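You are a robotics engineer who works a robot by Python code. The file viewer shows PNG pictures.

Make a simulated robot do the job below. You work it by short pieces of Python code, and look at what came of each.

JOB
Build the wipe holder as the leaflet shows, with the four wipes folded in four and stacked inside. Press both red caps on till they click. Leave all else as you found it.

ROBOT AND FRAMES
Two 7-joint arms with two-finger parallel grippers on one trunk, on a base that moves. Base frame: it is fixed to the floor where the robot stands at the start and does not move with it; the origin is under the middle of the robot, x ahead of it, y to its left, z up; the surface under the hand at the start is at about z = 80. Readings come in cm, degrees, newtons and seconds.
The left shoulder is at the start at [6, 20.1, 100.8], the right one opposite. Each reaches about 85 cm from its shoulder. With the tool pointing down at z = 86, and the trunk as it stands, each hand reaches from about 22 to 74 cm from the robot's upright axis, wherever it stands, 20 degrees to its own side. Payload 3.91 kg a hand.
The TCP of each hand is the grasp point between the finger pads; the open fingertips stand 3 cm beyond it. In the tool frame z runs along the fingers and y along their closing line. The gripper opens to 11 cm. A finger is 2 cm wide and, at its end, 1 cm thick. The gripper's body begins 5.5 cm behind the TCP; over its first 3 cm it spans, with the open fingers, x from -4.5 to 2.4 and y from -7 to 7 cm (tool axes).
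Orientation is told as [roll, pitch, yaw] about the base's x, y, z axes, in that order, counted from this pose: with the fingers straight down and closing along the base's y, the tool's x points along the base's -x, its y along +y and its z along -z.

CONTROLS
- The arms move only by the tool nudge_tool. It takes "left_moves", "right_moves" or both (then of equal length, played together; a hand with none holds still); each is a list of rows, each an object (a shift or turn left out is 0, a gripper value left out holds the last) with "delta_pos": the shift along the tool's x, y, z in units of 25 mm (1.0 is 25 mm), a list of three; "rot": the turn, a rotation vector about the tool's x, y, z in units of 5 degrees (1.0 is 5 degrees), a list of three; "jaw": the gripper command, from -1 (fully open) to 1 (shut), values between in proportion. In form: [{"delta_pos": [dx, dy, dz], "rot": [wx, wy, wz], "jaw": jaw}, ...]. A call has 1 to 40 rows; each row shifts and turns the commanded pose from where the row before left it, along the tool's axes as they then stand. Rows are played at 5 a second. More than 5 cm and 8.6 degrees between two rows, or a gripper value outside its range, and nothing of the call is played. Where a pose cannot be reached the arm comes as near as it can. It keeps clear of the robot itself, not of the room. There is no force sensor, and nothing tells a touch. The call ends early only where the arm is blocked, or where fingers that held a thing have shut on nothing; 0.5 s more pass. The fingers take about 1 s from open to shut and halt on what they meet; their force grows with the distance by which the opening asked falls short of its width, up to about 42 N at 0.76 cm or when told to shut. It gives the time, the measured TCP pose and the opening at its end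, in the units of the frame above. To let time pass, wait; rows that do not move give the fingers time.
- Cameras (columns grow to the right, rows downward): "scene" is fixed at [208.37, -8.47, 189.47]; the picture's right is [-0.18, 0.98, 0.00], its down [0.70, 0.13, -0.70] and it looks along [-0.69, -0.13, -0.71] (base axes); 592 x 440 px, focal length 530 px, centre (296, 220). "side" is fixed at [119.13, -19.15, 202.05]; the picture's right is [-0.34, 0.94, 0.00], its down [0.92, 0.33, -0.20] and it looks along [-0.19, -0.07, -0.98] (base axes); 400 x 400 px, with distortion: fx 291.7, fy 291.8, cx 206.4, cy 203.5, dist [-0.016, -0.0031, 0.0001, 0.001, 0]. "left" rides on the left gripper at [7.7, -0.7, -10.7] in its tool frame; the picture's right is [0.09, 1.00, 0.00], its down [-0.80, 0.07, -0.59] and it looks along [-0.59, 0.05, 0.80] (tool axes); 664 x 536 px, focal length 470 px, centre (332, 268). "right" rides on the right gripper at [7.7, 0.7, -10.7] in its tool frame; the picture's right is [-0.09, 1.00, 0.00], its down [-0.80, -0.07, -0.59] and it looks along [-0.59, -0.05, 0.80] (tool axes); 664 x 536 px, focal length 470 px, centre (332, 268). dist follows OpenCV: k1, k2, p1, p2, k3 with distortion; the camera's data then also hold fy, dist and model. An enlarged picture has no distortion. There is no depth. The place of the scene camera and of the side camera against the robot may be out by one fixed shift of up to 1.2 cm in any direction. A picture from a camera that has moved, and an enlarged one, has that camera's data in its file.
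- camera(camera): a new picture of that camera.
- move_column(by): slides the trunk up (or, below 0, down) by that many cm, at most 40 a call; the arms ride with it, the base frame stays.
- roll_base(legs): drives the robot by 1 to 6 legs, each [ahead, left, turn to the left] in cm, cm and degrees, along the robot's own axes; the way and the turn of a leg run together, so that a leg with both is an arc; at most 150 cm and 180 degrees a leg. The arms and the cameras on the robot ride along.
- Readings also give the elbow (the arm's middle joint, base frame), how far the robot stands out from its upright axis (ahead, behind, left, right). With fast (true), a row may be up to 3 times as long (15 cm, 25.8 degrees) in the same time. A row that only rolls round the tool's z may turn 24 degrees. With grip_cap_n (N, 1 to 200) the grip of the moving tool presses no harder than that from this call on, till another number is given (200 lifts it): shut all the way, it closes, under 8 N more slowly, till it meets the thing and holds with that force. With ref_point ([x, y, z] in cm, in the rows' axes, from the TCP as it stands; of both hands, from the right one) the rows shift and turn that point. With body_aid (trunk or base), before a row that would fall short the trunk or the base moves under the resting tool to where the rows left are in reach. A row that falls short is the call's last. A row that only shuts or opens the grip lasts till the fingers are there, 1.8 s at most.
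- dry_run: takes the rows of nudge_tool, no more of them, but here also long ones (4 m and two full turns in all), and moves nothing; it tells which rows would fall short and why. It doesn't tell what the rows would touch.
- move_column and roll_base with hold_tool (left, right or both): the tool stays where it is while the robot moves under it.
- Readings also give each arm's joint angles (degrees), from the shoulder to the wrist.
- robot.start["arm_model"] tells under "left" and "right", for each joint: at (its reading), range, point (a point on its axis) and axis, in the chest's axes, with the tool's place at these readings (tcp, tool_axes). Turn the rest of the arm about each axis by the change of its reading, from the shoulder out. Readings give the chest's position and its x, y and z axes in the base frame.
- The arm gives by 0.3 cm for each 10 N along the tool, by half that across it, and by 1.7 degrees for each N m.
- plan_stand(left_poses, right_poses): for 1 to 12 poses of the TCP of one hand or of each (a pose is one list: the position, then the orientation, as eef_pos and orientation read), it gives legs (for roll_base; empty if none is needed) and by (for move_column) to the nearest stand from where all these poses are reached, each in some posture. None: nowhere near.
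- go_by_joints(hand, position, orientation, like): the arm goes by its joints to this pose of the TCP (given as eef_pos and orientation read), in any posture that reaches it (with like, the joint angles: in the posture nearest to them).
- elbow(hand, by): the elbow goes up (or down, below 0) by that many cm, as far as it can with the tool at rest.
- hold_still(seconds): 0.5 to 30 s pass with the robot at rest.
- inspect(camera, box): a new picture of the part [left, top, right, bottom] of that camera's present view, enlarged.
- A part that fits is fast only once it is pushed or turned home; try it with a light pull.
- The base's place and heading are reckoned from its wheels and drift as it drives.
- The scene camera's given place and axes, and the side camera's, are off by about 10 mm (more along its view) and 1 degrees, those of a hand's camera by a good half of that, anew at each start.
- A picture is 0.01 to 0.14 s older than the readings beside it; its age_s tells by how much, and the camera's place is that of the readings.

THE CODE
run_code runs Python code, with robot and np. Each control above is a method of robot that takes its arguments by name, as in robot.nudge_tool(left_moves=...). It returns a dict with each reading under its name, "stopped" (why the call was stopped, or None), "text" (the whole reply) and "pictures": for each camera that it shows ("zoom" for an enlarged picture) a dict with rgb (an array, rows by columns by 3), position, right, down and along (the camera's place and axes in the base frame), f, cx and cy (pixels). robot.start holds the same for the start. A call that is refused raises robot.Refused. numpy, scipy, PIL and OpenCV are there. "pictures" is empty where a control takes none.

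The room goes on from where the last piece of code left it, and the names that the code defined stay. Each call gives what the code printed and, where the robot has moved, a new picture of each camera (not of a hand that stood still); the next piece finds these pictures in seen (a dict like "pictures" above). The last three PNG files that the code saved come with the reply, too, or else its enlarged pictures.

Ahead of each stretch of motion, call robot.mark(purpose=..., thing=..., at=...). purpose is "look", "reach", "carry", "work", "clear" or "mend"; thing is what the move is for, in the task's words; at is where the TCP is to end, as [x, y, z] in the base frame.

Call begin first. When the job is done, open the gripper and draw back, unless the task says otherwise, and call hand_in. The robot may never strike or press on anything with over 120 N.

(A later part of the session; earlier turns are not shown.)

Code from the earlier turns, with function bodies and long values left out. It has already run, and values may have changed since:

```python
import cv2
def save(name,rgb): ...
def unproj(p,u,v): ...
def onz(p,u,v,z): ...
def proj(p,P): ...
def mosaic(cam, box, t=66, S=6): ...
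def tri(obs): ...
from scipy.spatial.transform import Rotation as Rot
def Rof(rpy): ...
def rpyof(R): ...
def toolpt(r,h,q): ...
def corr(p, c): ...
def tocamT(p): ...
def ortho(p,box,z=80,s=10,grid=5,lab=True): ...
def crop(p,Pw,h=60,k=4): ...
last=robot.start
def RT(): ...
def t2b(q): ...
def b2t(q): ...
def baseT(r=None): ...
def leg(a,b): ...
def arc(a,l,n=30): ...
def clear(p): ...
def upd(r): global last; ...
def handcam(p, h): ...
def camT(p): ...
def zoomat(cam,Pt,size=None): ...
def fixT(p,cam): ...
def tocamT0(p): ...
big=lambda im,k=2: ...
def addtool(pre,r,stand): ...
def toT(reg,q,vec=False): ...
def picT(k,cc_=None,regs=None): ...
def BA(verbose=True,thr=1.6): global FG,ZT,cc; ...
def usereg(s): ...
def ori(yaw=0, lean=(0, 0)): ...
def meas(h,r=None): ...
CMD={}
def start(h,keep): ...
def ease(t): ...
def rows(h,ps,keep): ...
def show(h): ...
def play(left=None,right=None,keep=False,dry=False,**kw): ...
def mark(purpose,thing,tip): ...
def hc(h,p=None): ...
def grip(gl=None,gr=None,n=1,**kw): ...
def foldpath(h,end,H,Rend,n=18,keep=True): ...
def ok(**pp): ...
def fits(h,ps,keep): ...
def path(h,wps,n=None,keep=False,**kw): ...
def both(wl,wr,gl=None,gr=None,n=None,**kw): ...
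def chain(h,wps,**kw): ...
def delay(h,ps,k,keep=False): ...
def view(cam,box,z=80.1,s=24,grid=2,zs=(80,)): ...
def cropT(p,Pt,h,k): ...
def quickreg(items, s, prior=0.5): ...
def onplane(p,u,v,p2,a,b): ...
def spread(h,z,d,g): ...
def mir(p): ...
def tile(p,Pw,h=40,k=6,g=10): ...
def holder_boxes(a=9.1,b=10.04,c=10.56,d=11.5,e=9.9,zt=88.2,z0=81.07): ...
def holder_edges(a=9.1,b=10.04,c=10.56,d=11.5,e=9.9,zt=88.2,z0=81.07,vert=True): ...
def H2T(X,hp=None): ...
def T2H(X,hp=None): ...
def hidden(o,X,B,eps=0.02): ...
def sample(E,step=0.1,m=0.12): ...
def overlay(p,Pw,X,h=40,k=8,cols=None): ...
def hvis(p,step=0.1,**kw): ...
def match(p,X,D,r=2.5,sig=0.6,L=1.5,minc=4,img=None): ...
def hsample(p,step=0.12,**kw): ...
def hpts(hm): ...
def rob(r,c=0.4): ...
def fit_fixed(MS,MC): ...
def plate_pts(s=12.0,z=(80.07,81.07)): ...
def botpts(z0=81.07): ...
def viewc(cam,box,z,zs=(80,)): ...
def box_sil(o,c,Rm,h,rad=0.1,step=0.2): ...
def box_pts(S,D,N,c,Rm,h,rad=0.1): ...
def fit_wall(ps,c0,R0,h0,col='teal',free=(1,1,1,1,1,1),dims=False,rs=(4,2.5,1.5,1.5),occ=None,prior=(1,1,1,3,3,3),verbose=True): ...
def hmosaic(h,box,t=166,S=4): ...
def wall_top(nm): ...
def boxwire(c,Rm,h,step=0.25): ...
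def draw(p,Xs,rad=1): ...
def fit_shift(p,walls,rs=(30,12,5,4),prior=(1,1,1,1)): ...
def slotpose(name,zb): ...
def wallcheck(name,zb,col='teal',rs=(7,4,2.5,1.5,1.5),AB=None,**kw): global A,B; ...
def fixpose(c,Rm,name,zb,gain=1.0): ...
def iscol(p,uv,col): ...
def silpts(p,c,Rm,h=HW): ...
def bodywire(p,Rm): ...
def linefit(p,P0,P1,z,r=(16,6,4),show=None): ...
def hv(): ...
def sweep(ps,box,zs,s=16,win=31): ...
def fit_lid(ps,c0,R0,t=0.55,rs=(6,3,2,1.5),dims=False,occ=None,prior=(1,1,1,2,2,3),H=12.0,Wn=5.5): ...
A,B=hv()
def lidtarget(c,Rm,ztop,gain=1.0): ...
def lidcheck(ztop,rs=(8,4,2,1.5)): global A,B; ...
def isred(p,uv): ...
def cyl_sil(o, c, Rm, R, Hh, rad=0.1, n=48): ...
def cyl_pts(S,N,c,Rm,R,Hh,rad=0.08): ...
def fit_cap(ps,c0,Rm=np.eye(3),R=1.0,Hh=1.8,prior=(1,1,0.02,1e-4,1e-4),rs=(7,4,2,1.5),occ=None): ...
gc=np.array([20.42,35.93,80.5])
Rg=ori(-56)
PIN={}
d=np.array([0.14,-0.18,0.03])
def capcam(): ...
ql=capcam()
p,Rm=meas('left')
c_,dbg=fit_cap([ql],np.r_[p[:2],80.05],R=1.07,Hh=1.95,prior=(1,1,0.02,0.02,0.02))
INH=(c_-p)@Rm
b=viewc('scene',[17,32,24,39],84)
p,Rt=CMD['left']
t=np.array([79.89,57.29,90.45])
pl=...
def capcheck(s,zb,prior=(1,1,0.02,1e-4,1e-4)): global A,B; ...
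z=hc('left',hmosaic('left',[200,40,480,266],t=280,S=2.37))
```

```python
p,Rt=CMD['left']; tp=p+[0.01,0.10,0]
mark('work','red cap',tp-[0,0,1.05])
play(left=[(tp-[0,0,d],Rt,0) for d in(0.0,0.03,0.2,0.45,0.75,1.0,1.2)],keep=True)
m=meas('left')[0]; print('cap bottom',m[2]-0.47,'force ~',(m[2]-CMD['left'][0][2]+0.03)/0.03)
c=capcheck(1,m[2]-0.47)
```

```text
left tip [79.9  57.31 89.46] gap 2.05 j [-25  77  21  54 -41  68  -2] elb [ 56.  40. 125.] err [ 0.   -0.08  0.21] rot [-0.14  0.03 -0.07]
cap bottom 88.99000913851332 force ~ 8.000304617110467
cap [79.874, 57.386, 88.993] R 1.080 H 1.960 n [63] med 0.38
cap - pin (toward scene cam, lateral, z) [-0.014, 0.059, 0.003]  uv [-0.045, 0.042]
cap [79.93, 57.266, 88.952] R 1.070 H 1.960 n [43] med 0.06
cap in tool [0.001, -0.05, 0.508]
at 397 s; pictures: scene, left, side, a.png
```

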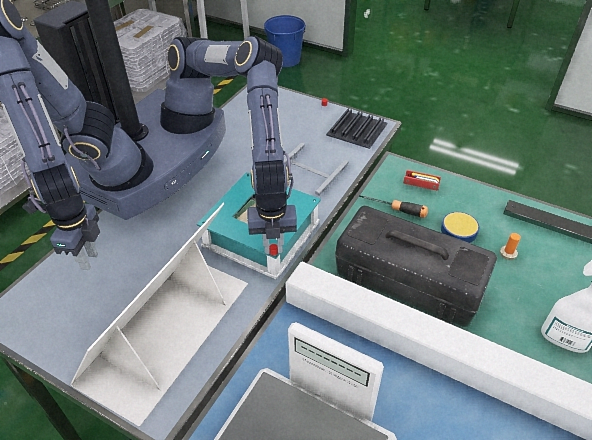

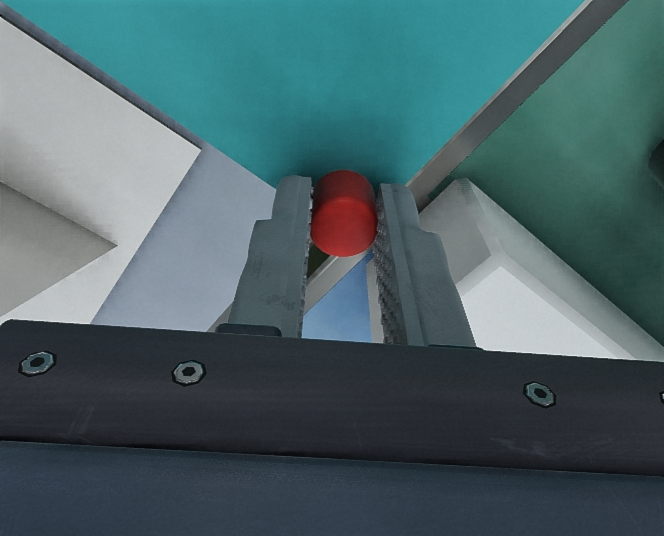

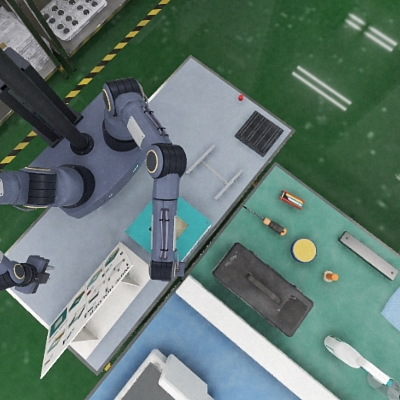

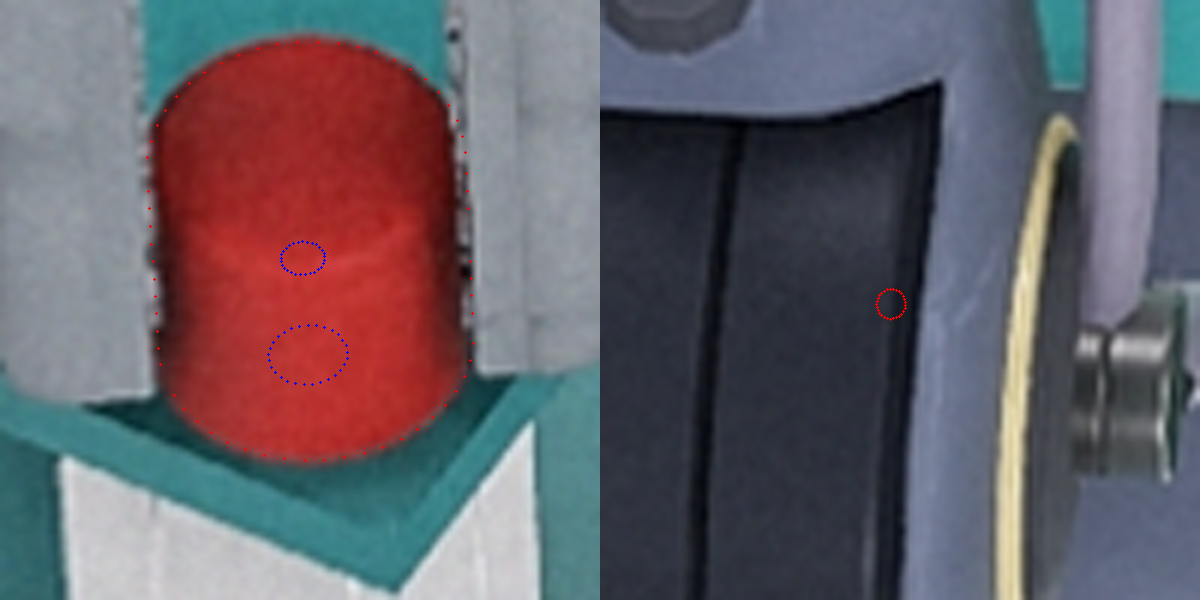

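```python
p,Rt=CMD['left']
play(left=[(p-[0,0,d],Rt,0) for d in(0.2,0.45,0.7,0.9,0.9)],keep=True)
m=meas('left')[0]; print('cap bottom',m[2]-0.47,'force ~',(m[2]-CMD['left'][0][2]+0.03)/0.03); print(last['text'][-300:])
c=capcheck(1,m[2]-0.47)
```

```text
left tip [79.88 57.27 89.35] gap 2.05 j [-25  77  21  54 -41  68  -2] elb [ 56.  40. 125.] err [-0.02 -0.12  1.  ] rot [ 0.    0.   -0.07]
cap bottom 88.88 force ~ 34.333333333333336
llow a turn about the tool's z of: [180.0, -200.0]
trunk travel left (down, up): [-57.2, 1.8]
robot x, y, heading: [94.46, -75.61, 71.5]
stands out: [59.0, 29.0, 29.0, 48.0]
chest position: [94.58, -75.51, 112.82]
chest axes: [[0.3223, 0.9466, 0.0], [-0.9466, 0.3223, 0.0007], [0.0006, -0.0003, 1.0]]
cap [79.88, 57.302, 88.884] R 1.080 H 1.960 n [63] med 0.37
cap - pin (toward scene cam, lateral, z) [-0.056, -0.015, 0.004]  uv [-0.038, -0.043]
cap [79.914, 57.214, 88.841] R 1.070 H 1.960 n [43] med 0.07
cap in tool [0.001, -0.063, 0.509]
at 398 s; pictures: scene, side, a.png
```

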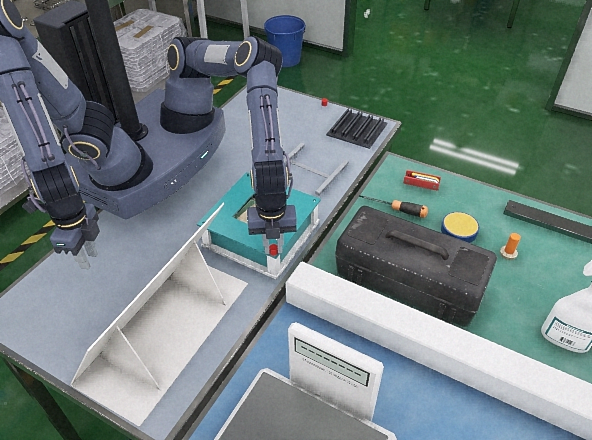

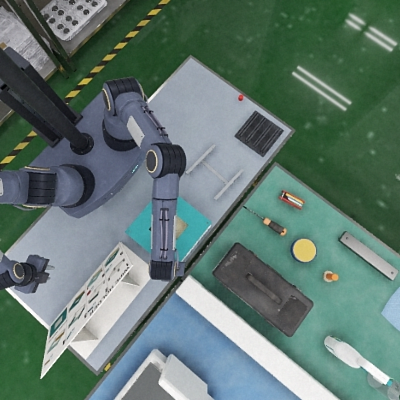

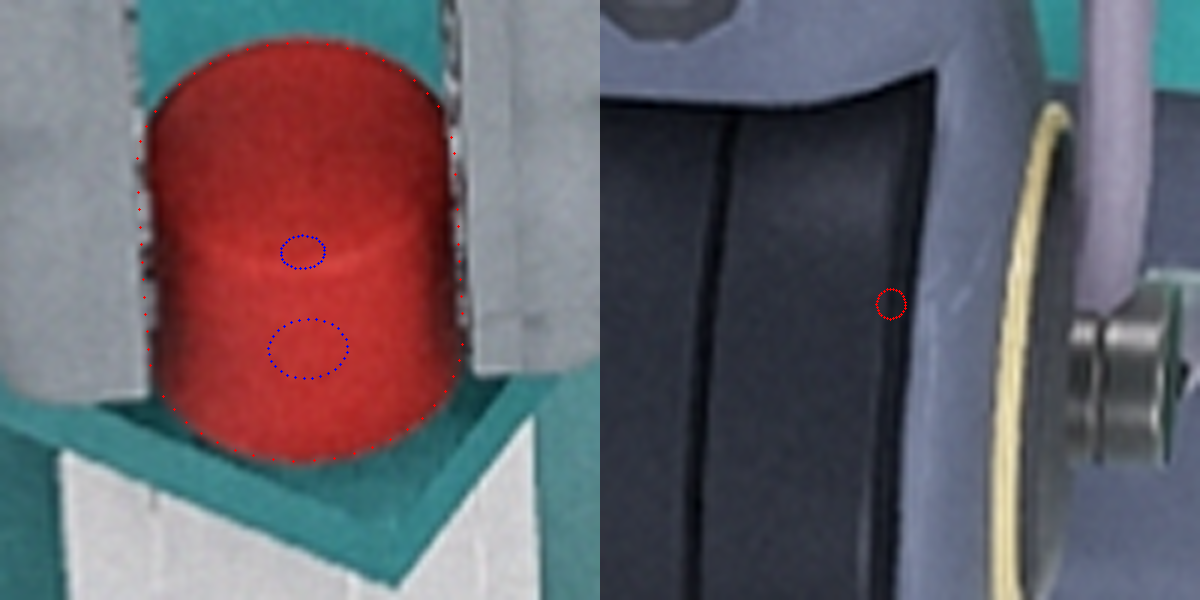

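```python
p,Rt=CMD['left']; z0=89.35+0.03
play(left=[(np.r_[p[:2],z],Rt,0) for z in(z0-0.6,z0-0.2,z0+0.05,z0+0.22,z0+0.22)],keep=True)
m=meas('left')[0]; print('cap bottom',m[2]-0.47,'force ~',(m[2]-CMD['left'][0][2]+0.03)/0.03)
c=capcheck(1,m[2]-0.47)
```

```text
left tip [79.88 57.26 89.35] gap 2.05 j [-24  77  22  55 -42  68  -1] elb [ 56.  41. 124.] err [-0.02 -0.13 -0.25] rot [-0.11  0.17 -0.07]
cap bottom 88.88001827702662 force ~ -7.332724099112454
cap [79.873, 57.318, 88.885] R 1.080 H 1.960 n [62] med 0.37
cap - pin (toward scene cam, lateral, z) [-0.052, 0.003, 0.005]  uv [-0.045, -0.027]
cap [79.909, 57.214, 88.851] R 1.070 H 1.960 n [43] med 0.07
cap in tool [0.002, -0.057, 0.499]
at 399 s; pictures: scene, side, a.png
```

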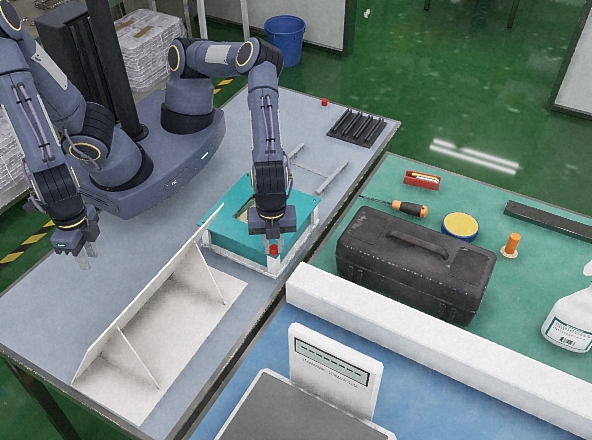

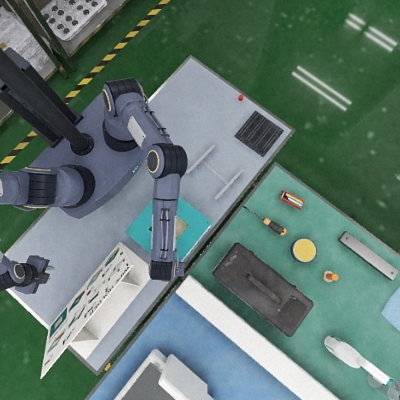

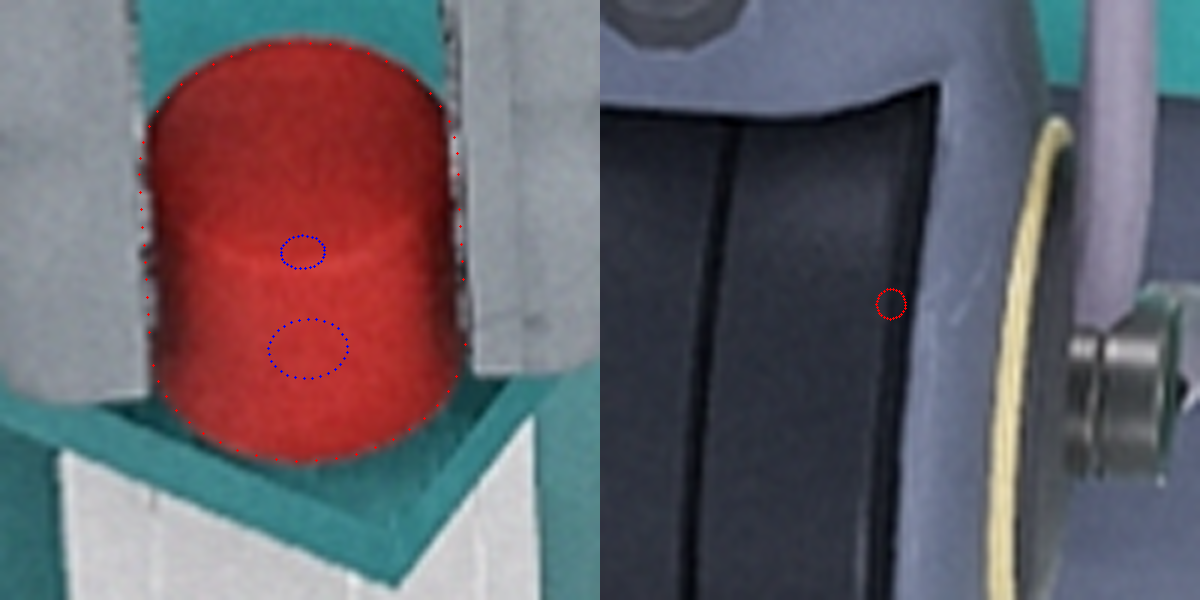

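```python
p,Rt=CMD['left']; q=np.r_[p[:2],89.4]
mark('clear','red cap',q+[0,0,3.5])
play(left=[(q,Rt,2.0),(q,Rt,3.5),(q,Rt,3.5)],keep=True)
gc=np.array([3.41,32.43,80.53])
mark('reach','red cap',gc)
pl=path('left',[(q+[0,0,2.3],Rt),(q+[-3.5,-1.1,3.9],Rt),((48,47,93),Rt),((8,33.9,87),Rt),(gc+[0,0,3.2],Rt),(gc,Rt)],keep=True,v=3.4)
print(len(pl))
if ok(left=pl,keep=True): play(left=pl,keep=True)
ql=capcam(); c_,dbg=fit_cap([ql],np.r_[gc[:2],80.05],R=1.07,Hh=1.95,prior=(1,1,0.02,0.02,0.02)); save('c.png',draw(ql,dbg[0]))
p,Rm=meas('left'); print('cap in tool',(c_-p)@Rm, c_-p)
c,Rm=lidcheck(88.9)
```

```text
left tip [79.94 57.34 89.45] gap 3.55 j [-25  77  22  55 -42  68  -1] elb [ 56.  40. 125.] err [ 0.04 -0.05  0.05] rot [-0.06  0.08 -0.07]
35
left tip [ 3.43 32.41 80.53] gap 3.55 j [ 74  43  16  84 -32  39 -97] elb [ 16.  17. 128.] err [ 0.02 -0.02  0.  ] rot [ 0.    0.   -0.17]
cap [3.382, 32.387, 80.05] R 1.069 H 1.951 n [41] med 0.05
cap in tool [0.05 0.01 0.48] [-0.04 -0.02 -0.48]
lid [69.142, 46.675, 88.925] [0.007, -0.128, 0.218] [11.985, 5.5, 0.62] n [340, 213] med 0.18
hole -1 [0.003, -0.025, 88.28]
hole 1 [-0.113, 0.091, 88.33]
at 408 s; pictures: scene, left, side, c.png, a.png, b.png
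```

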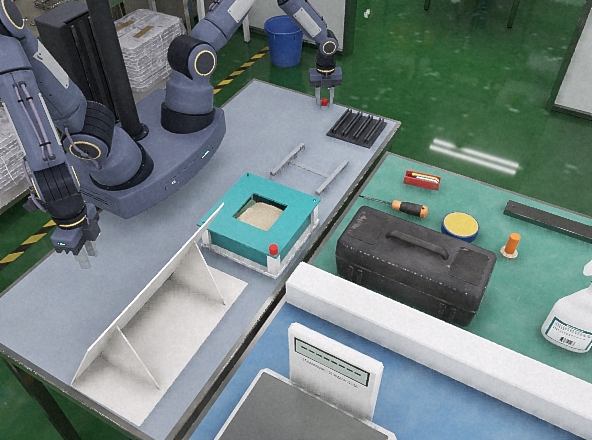

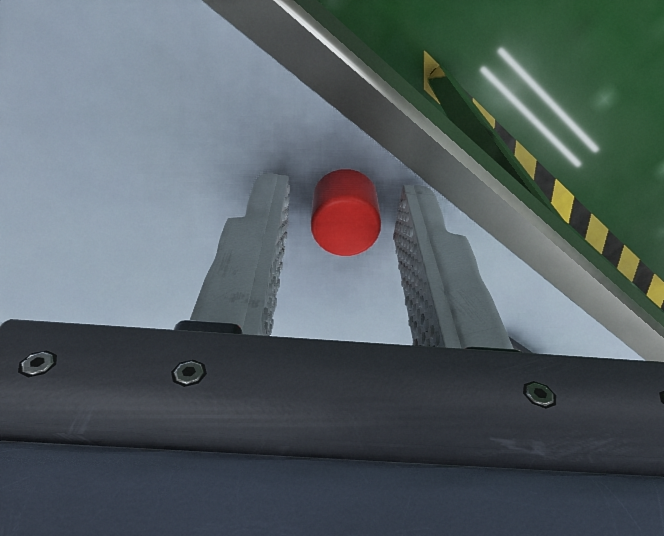

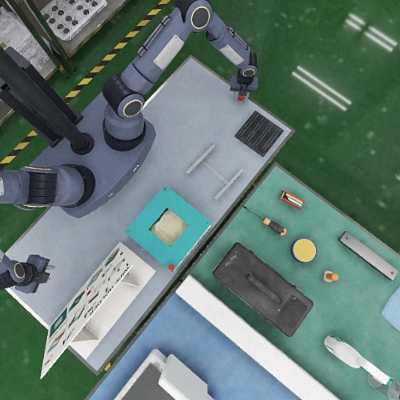

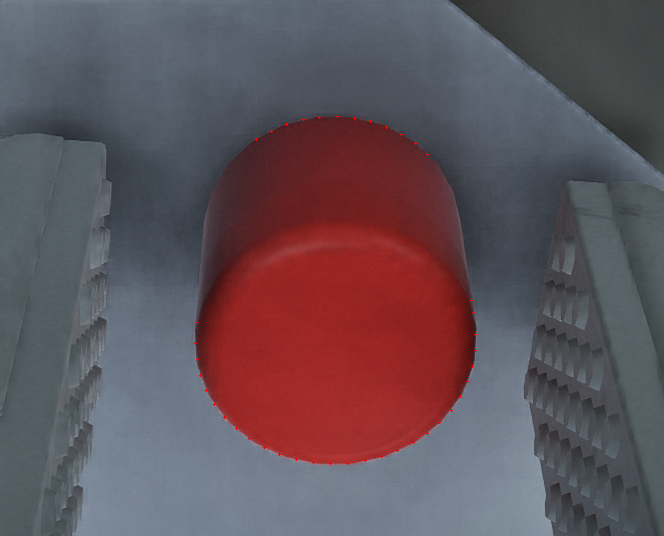

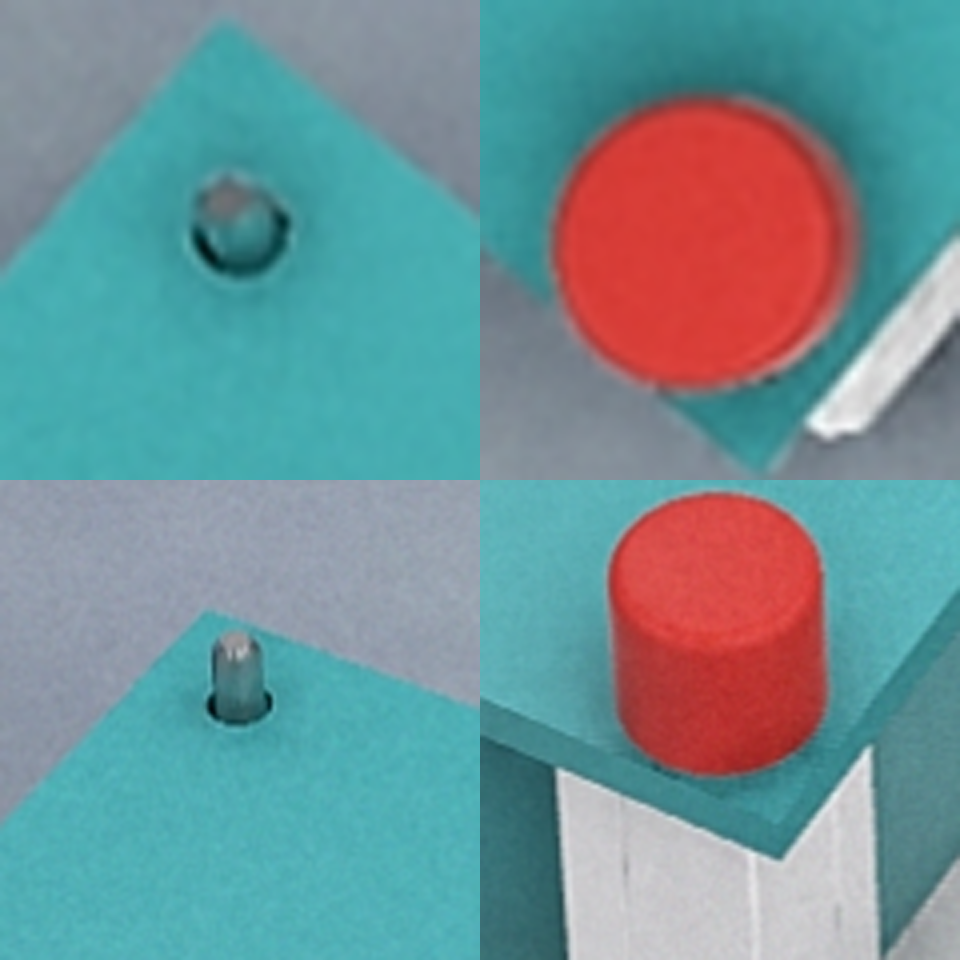

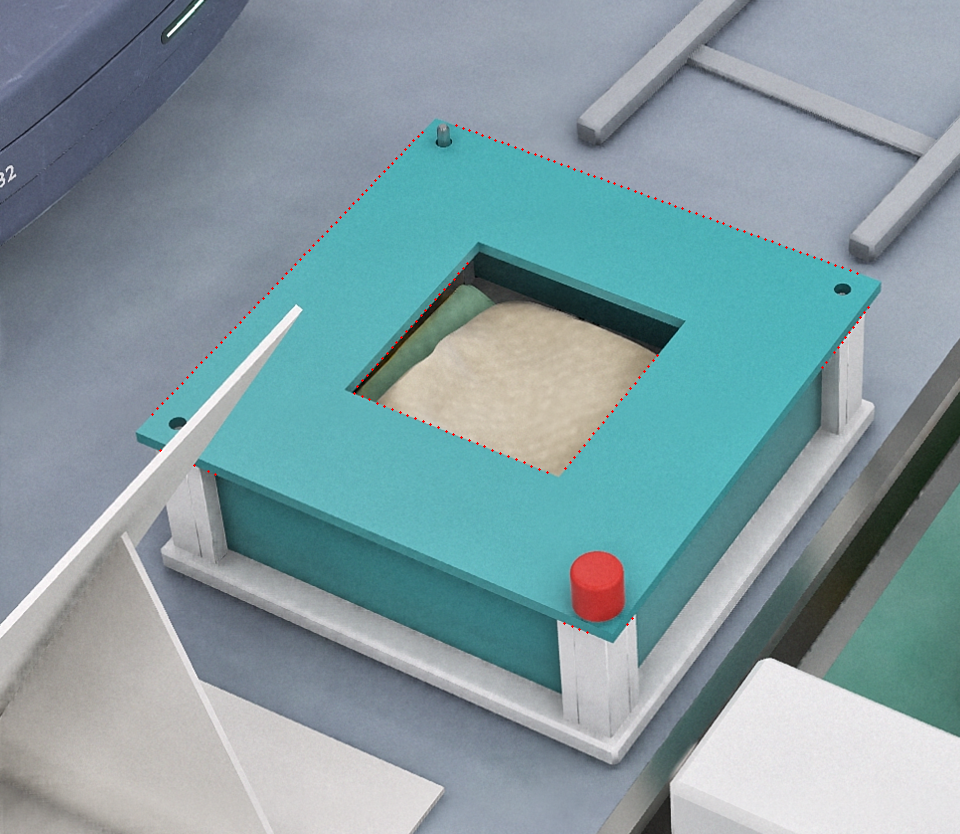

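```python
p,Rt=CMD['left']
play(left=[(p,Rt,2.8),(p,Rt,2.0),(p,Rt,0)],keep=True)
ql=capcam(); pm,Rm=meas('left')
c_,dbg=fit_cap([ql],np.r_[pm[:2],80.05],R=1.07,Hh=1.96,prior=(1,1,0.02,1e-4,1e-4)); INH=(c_-pm)@Rm; print('cap in tool',INH.round(3).tolist())
t=np.array([58.40,35.91,90.6])-Rt@[INH[0],INH[1]+0.055,0]
mark('carry','red cap',t-[0,0,1.25])
pl=path('left',[(p+[0.3,0,3.2],Rt),((14,33.1,88.5),Rt),((36,34.5,92.6),Rt),((55,35.7,92.9),Rt),(t+[0,0,1.3],Rt),(t,Rt)],keep=True,v=3.2)
print(len(pl))
if last['left_finger_gap']>1.8 and ok(left=pl,keep=True): play(left=pl,keep=True)
m=meas('left')[0]; c=capcheck(-1,m[2]-INH[2])
```

```text
left tip [ 3.42 32.4  80.55] gap 2.08 j [ 74  43  16  84 -32  39 -97] elb [ 16.  17. 128.] err [ 0.01 -0.03  0.02] rot [-0.08 -0.06 -0.17]
cap [3.404, 32.328, 80.037] R 1.070 H 1.960 n [43] med 0.07
cap in tool [0.054, -0.051, 0.513]
26
left tip [58.4  35.89 90.59] gap 2.08 j [ -5  39  24 129 -57  40  22] elb [ 39.  32. 138.] err [-0.05 -0.04 -0.01] rot [-0.14  0.03 -0.17]
cap [58.41, 35.941, 90.081] R 1.080 H 1.960 n [62] med 0.22
cap - pin (toward scene cam, lateral, z) [-0.045, 0.019, 0.004]  uv [-0.048, -0.009]
cap [58.42, 35.83, 90.046] R 1.070 H 1.960 n [36] med 0.06
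cap in tool [0.018, -0.061, 0.544]
at 416 s; pictures: scene, left, side, a.png
```

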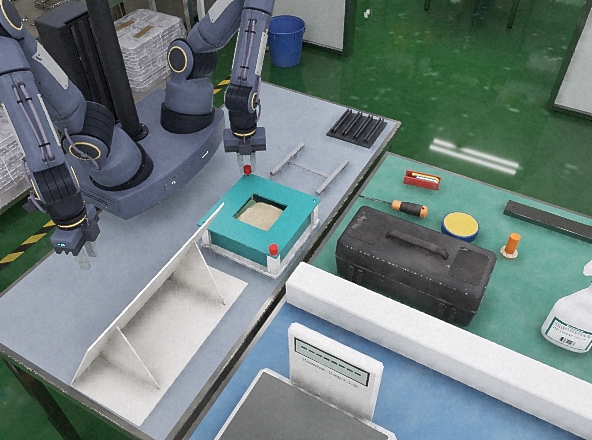

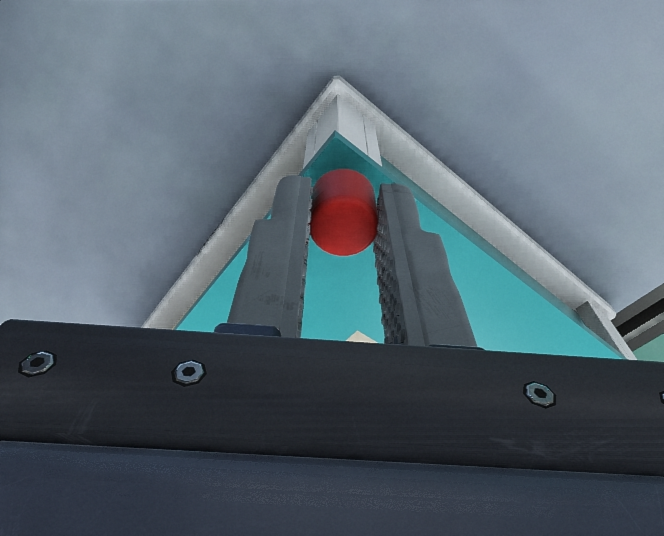

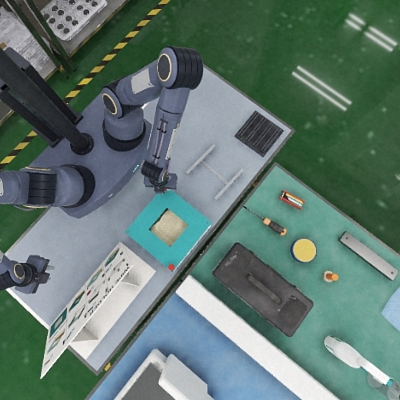

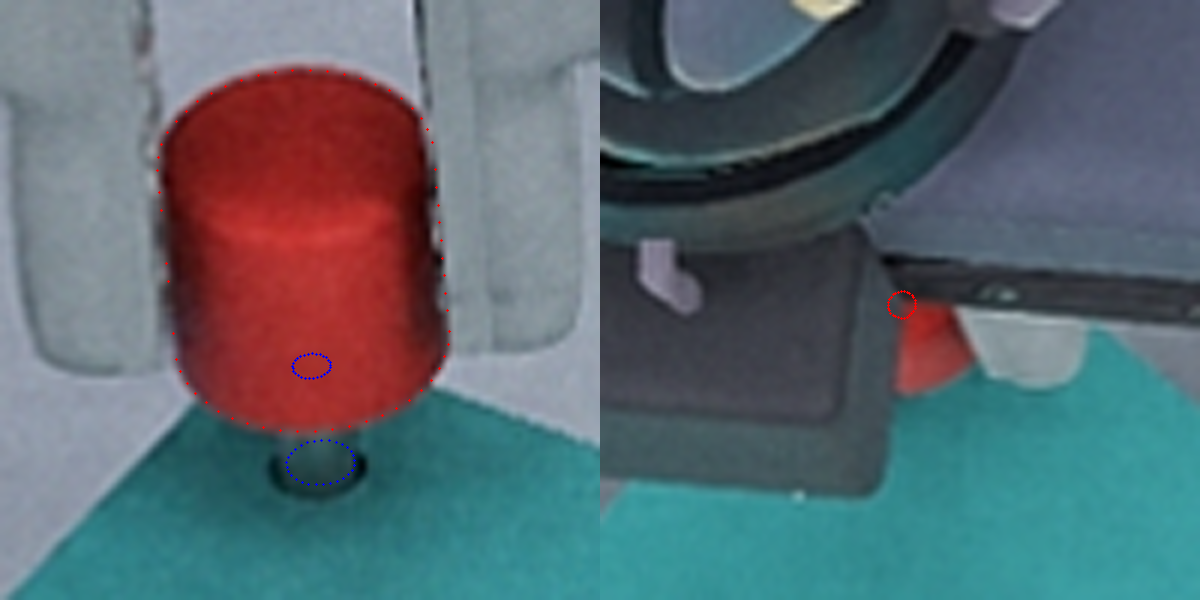

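```python
p,Rt=CMD['left']; tp=p+[0.01,0,0]
mark('work','red cap',np.r_[tp[:2],89.38])
play(left=[(np.r_[tp[:2],z],Rt,0) for z in(90.45,90.2,89.9,89.55,89.25)],keep=True)
m=meas('left')[0]; print('cap bottom',m[2]-INH[2],'force ~',(m[2]-CMD['left'][0][2]+0.02)/0.03)
if m[2]<89.7:
    play(left=[(np.r_[tp[:2],z],Rt,0) for z in(89.05,88.8,88.55,88.33,88.33)],keep=True)
    m=meas('left')[0]; print('cap bottom',m[2]-INH[2],'force ~',(m[2]-CMD['left'][0][2]+0.02)/0.03)
c=capcheck(-1,m[2]-INH[2])
```

```text
left tip [58.47 35.87 89.48] gap 2.08 j [ -6  41  22 129 -60  38  25] elb [ 39.  33. 138.] err [ 0.01 -0.07  0.23] rot [-0.06  0.08 -0.17]
cap bottom 88.9667652108048 force ~ 8.333485642004861
left tip [58.52 35.89 89.24] gap 2.1 j [ -7  42  21 128 -61  38  25] elb [ 40.  33. 137.] err [ 0.07 -0.04  0.91] rot [ 0.14 -0.03 -0.17]
cap bottom 88.72676978005796 force ~ 31.000304617110565
cap [58.362, 35.863, 88.732] R 1.080 H 1.960 n [61] med 0.24
cap - pin (toward scene cam, lateral, z) [-0.129, -0.019, 0.005]  uv [-0.097, -0.088]
cap [58.521, 35.835, 88.857] R 1.070 H 1.960 n [40] med 0.07
cap in tool [0.037, -0.048, 0.383]
at 418 s; pictures: scene, left, side, a.png
```

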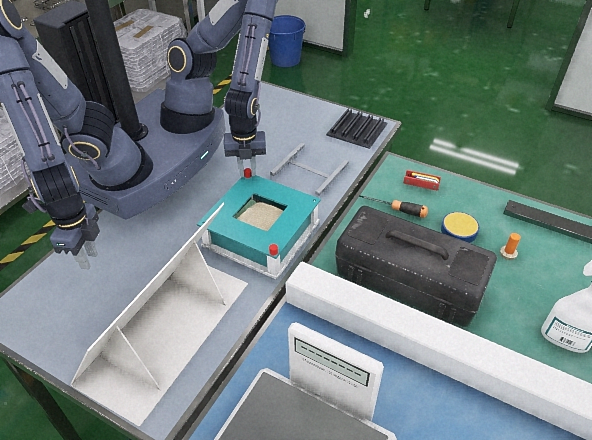

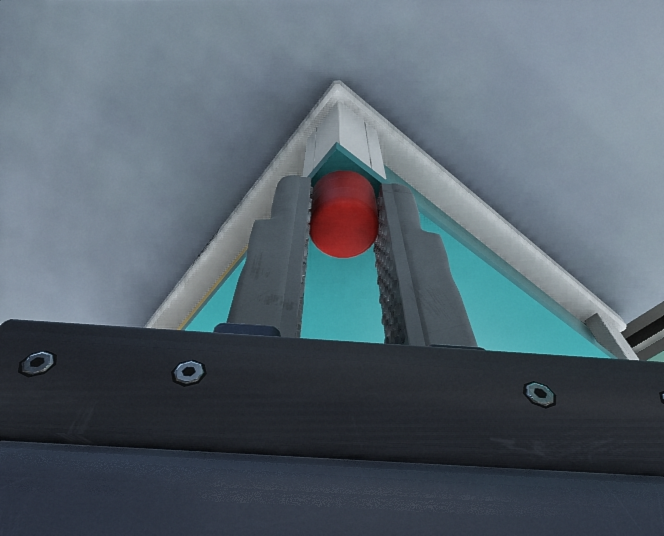

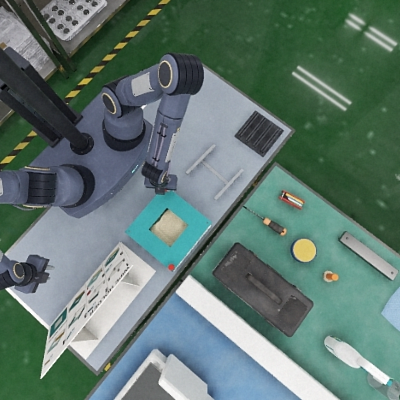

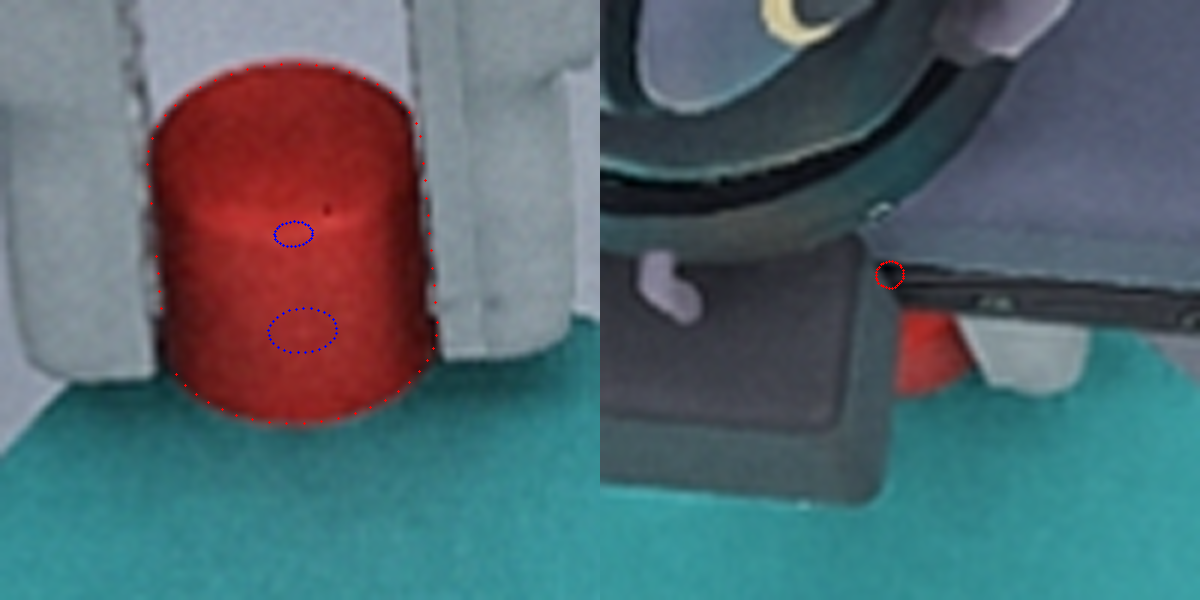

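```python
p,Rt=CMD['left']; z0=89.24+0.02
play(left=[(np.r_[p[:2],z],Rt,0) for z in(z0-0.55,z0-0.2,z0+0.05,z0+0.22,z0+0.22)],keep=True)
m=meas('left')[0]; print('cap bottom',m[2]-0.383,'force ~',(m[2]-CMD['left'][0][2]+0.02)/0.03)
c=capcheck(-1,88.88)
```

```text
left tip [58.52 35.9  89.22] gap 2.08 j [ -6  41  21 129 -60  38  25] elb [ 39.  33. 137.] err [ 0.06 -0.04 -0.26] rot [-0.08 -0.06 -0.17]
cap bottom 88.83700456926015 force ~ -7.999847691328304
cap [58.502, 35.972, 88.883] R 1.080 H 1.960 n [61] med 0.23
cap - pin (toward scene cam, lateral, z) [0.048, -0.006, 0.003]  uv [0.044, 0.022]
cap [58.514, 35.835, 88.841] R 1.070 H 1.960 n [39] med 0.06
cap in tool [0.042, -0.051, 0.379]
at 419 s; pictures: scene, side, a.png
```

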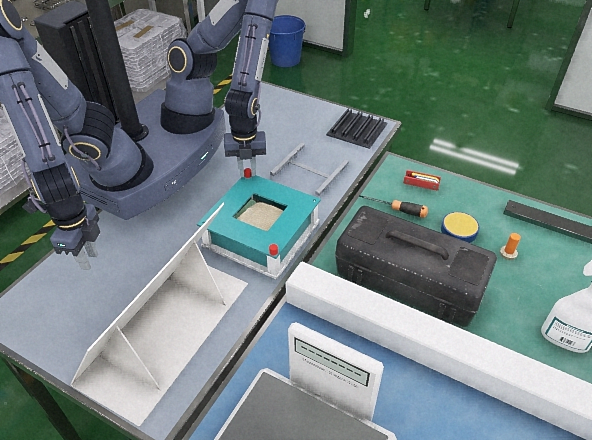

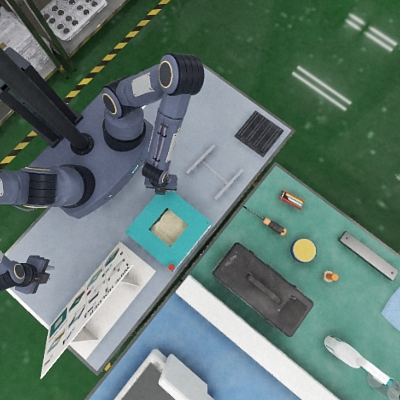

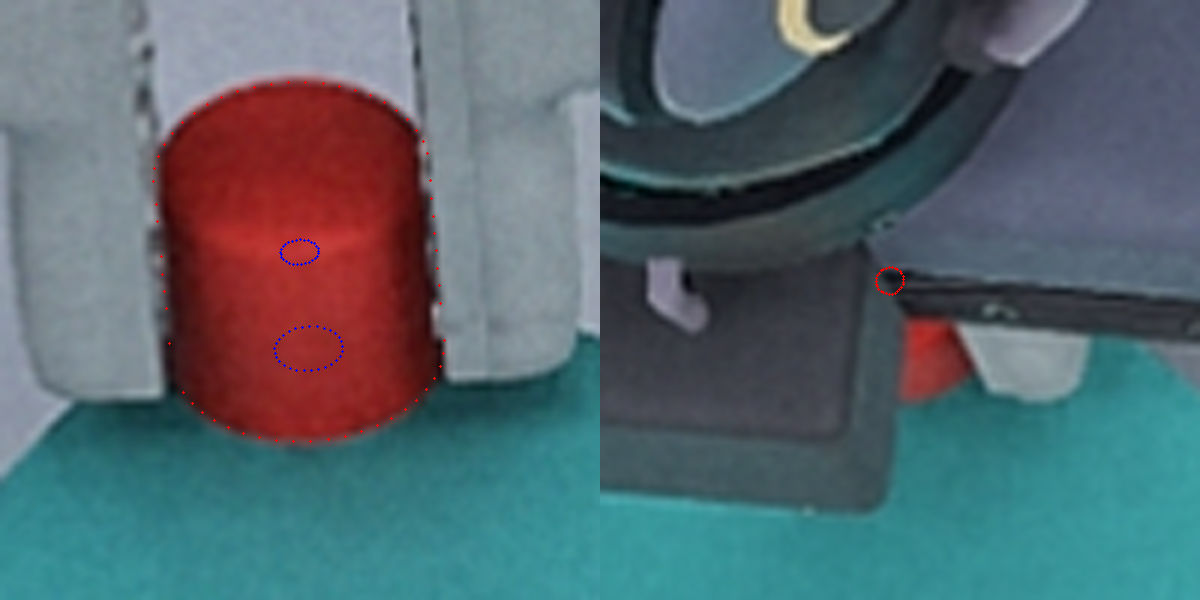

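```python
p,Rt=CMD['left']; q=np.r_[p[:2],89.28]; e=np.array([42,35,101])
mark('clear','red cap',e)
play(left=[(q,Rt,2.0),(q,Rt,3.8),(q,Rt,3.8)],keep=True)
pl=path('left',[(q+[0,0,2.6],Rt),(q+[-3,0,6.5],Rt),(e,Rt)],keep=True,gaps=[(0.3,3.8),(1,8)])
if ok(left=pl,keep=True): play(left=pl,keep=True)
c,Rm=lidcheck(88.9)
for s in(-1,1): fit_cap([A,B],np.r_[PIN[s][:2],88.9],R=1.08,Hh=1.96,prior=(1,1,1,1e-4,1e-4))
save('b.png',B['rgb']); save('c.png',ortho(A,[54,31,84,62],88.9,28,0))
```

```text
left tip [58.48 35.97 89.3 ] gap 3.78 j [ -6  41  22 128 -60  38  25] elb [ 39.  33. 137.] err [0.03 0.04 0.02] rot [-0.08 -0.06 -0.07]
left tip [ 41.98  34.95 101.03] gap 7.98 j [ 26   3  27 131 -28  50 -36] elb [ 33.  12. 144.] err [-0.02 -0.05  0.03] rot [ 0.33 -0.14 -0.17]
lid [69.142, 46.676, 88.924] [0.01, -0.129, 0.217] [11.985, 5.5, 0.62] n [335, 209] med 0.18
hole -1 [0.004, -0.024, 88.278]
hole 1 [-0.112, 0.091, 88.33]
cap [58.472, 35.951, 88.852] R 1.080 H 1.960 n [65, 66] med 0.19
cap [79.901, 57.338, 88.948] R 1.080 H 1.960 n [66, 66] med 0.2
at 423 s; pictures: scene, left, side, a.png, b.png, c.png
```

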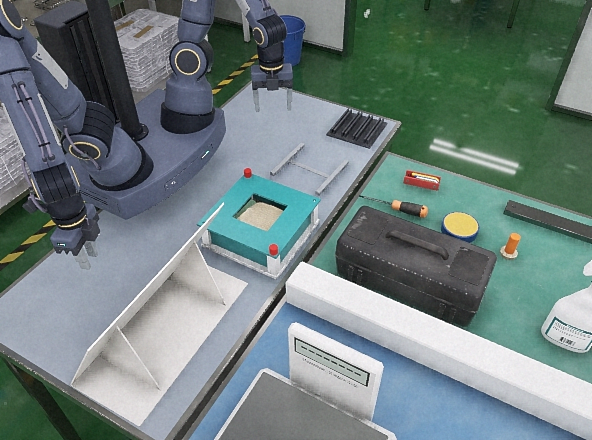

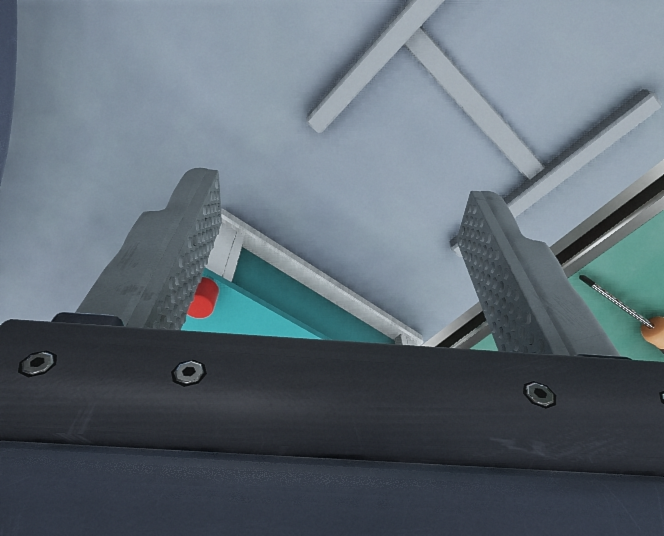

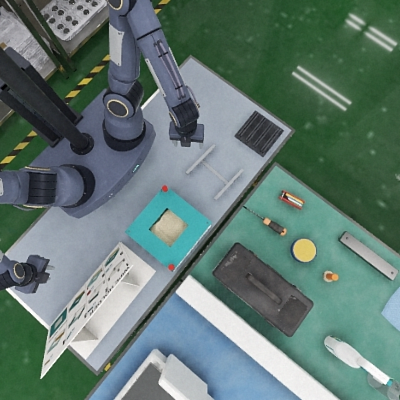

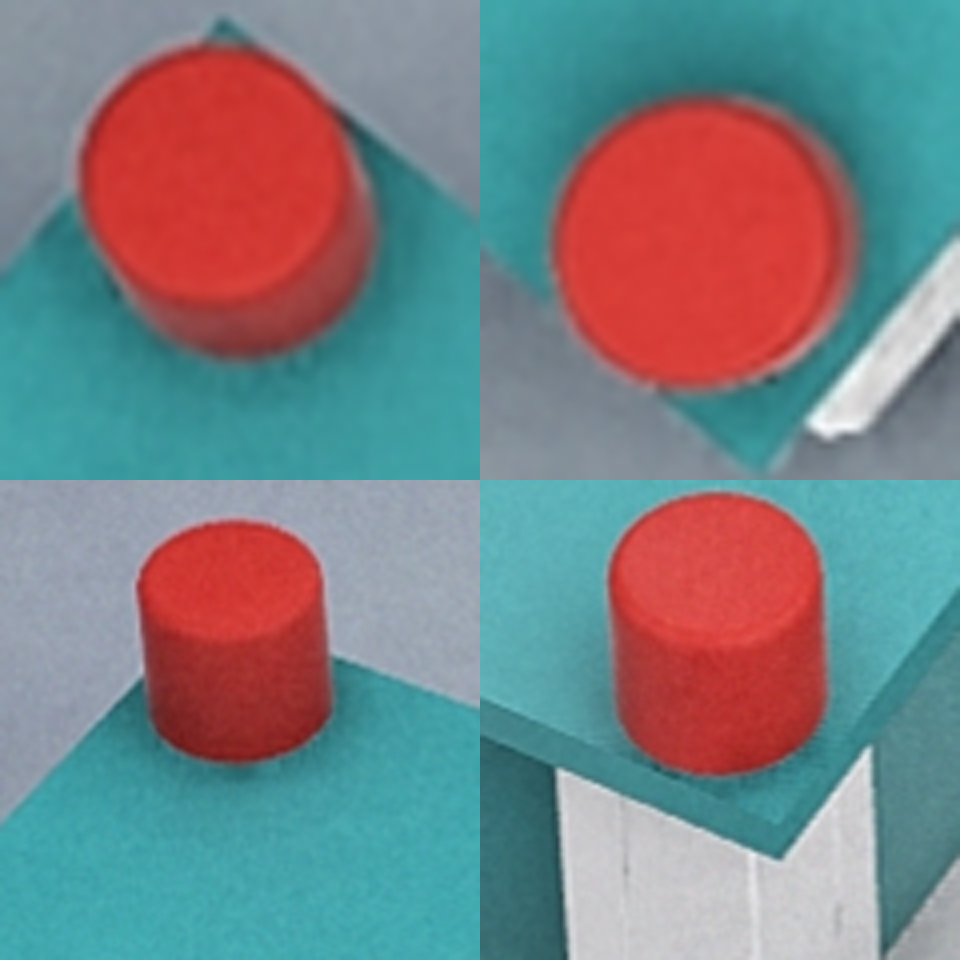

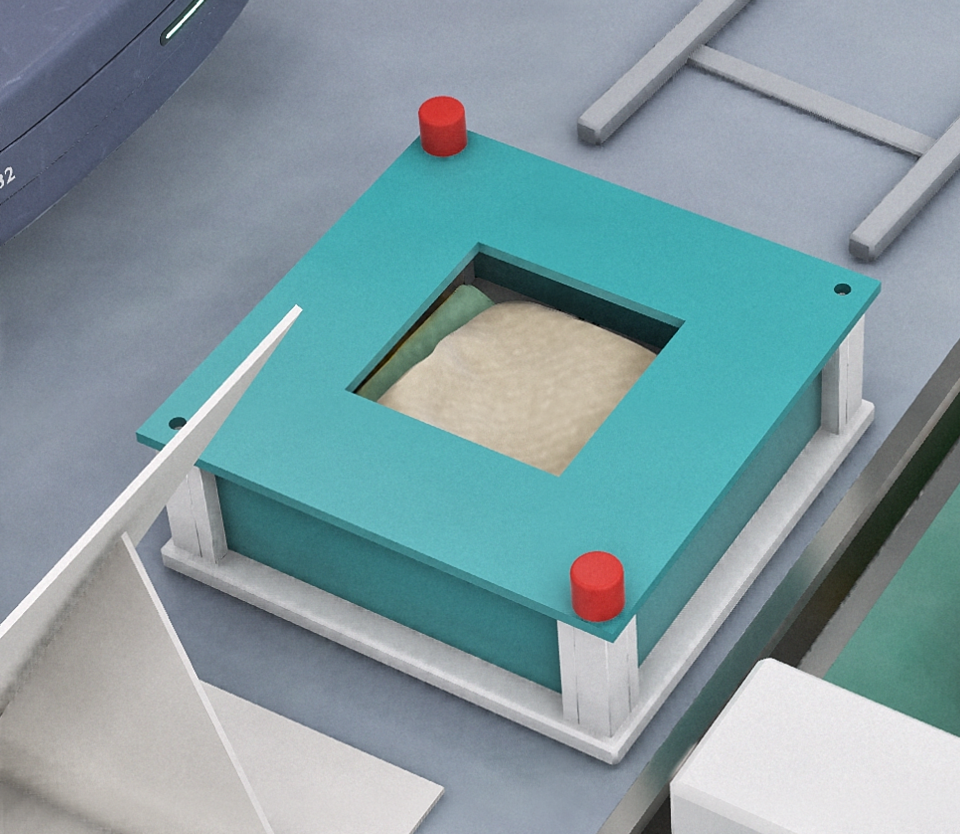

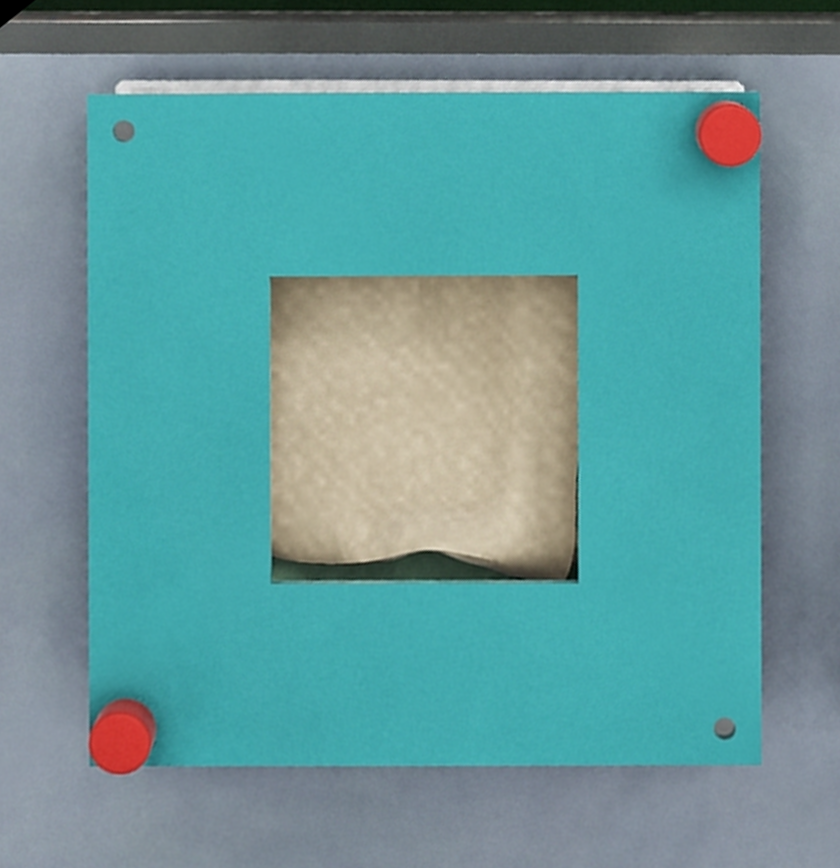

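```python
s0,s1=robot.start['pictures']['side']['rgb'],robot.camera(camera='side')['pictures']['side']['rgb']
c0_,c1_=robot.start['pictures']['scene']['rgb'],robot.camera(camera='scene')['pictures']['scene']['rgb']
d=lambda a,b:np.clip(cv2.GaussianBlur(cv2.absdiff(a,b),(0,0),1).astype(int)*4,0,255).astype(np.uint8)
save('a.png',np.hstack([s0,s1,d(s0,s1)])); save('b.png',np.hstack([c0_,c1_,d(c0_,c1_)]))
show('left'); show('right')
```

```text
left tip [ 41.98  34.95 101.03] gap 7.98 j [ 26   3  27 131 -28  50 -36] elb [ 33.  12. 144.] err [-0.02 -0.05  0.03] rot [ 0.33 -0.14 -0.17]
right tip [107.67  25.94  96.12] gap 2.69 j [-30  -1 -78 130 -24  38 -51] elb [ 98.  10. 144.]
at 423 s; pictures: a.png, b.png
```

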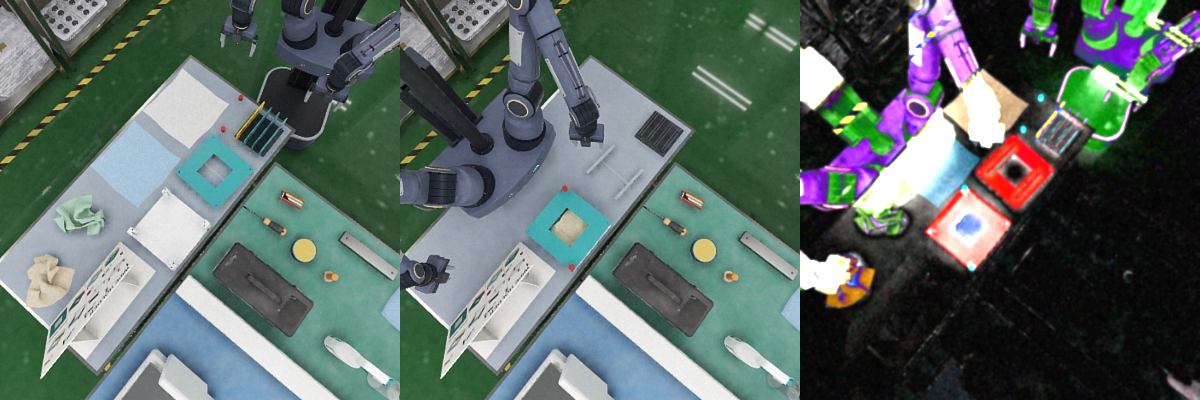

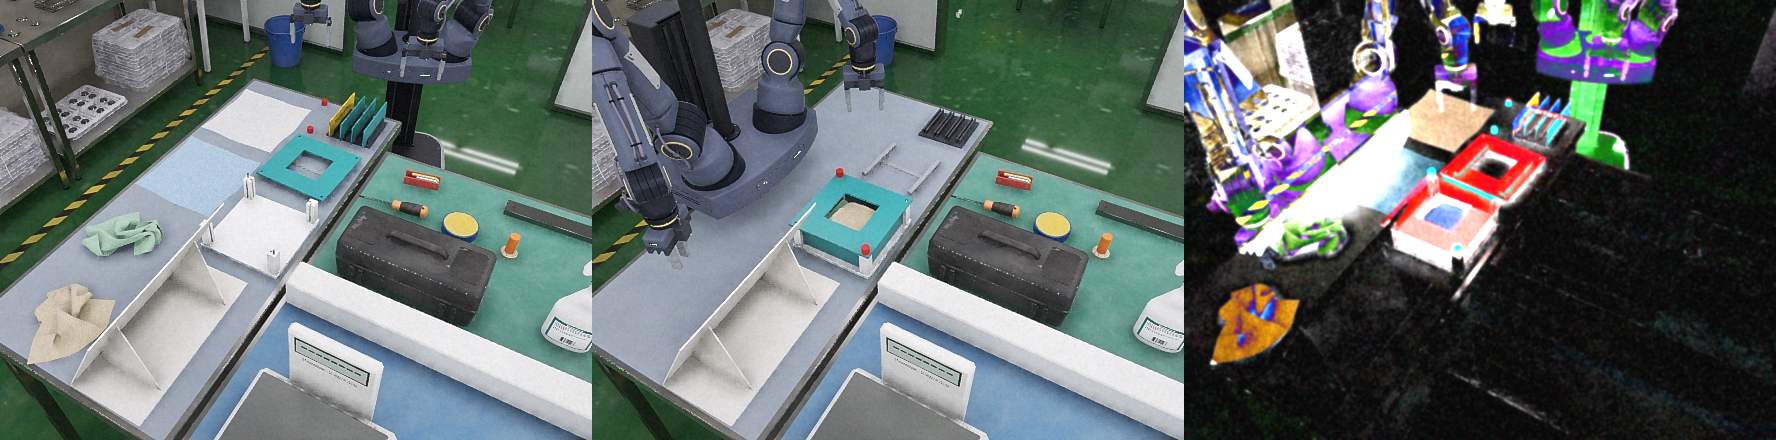

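Request:
hand_in()

```text
Handed in.
```

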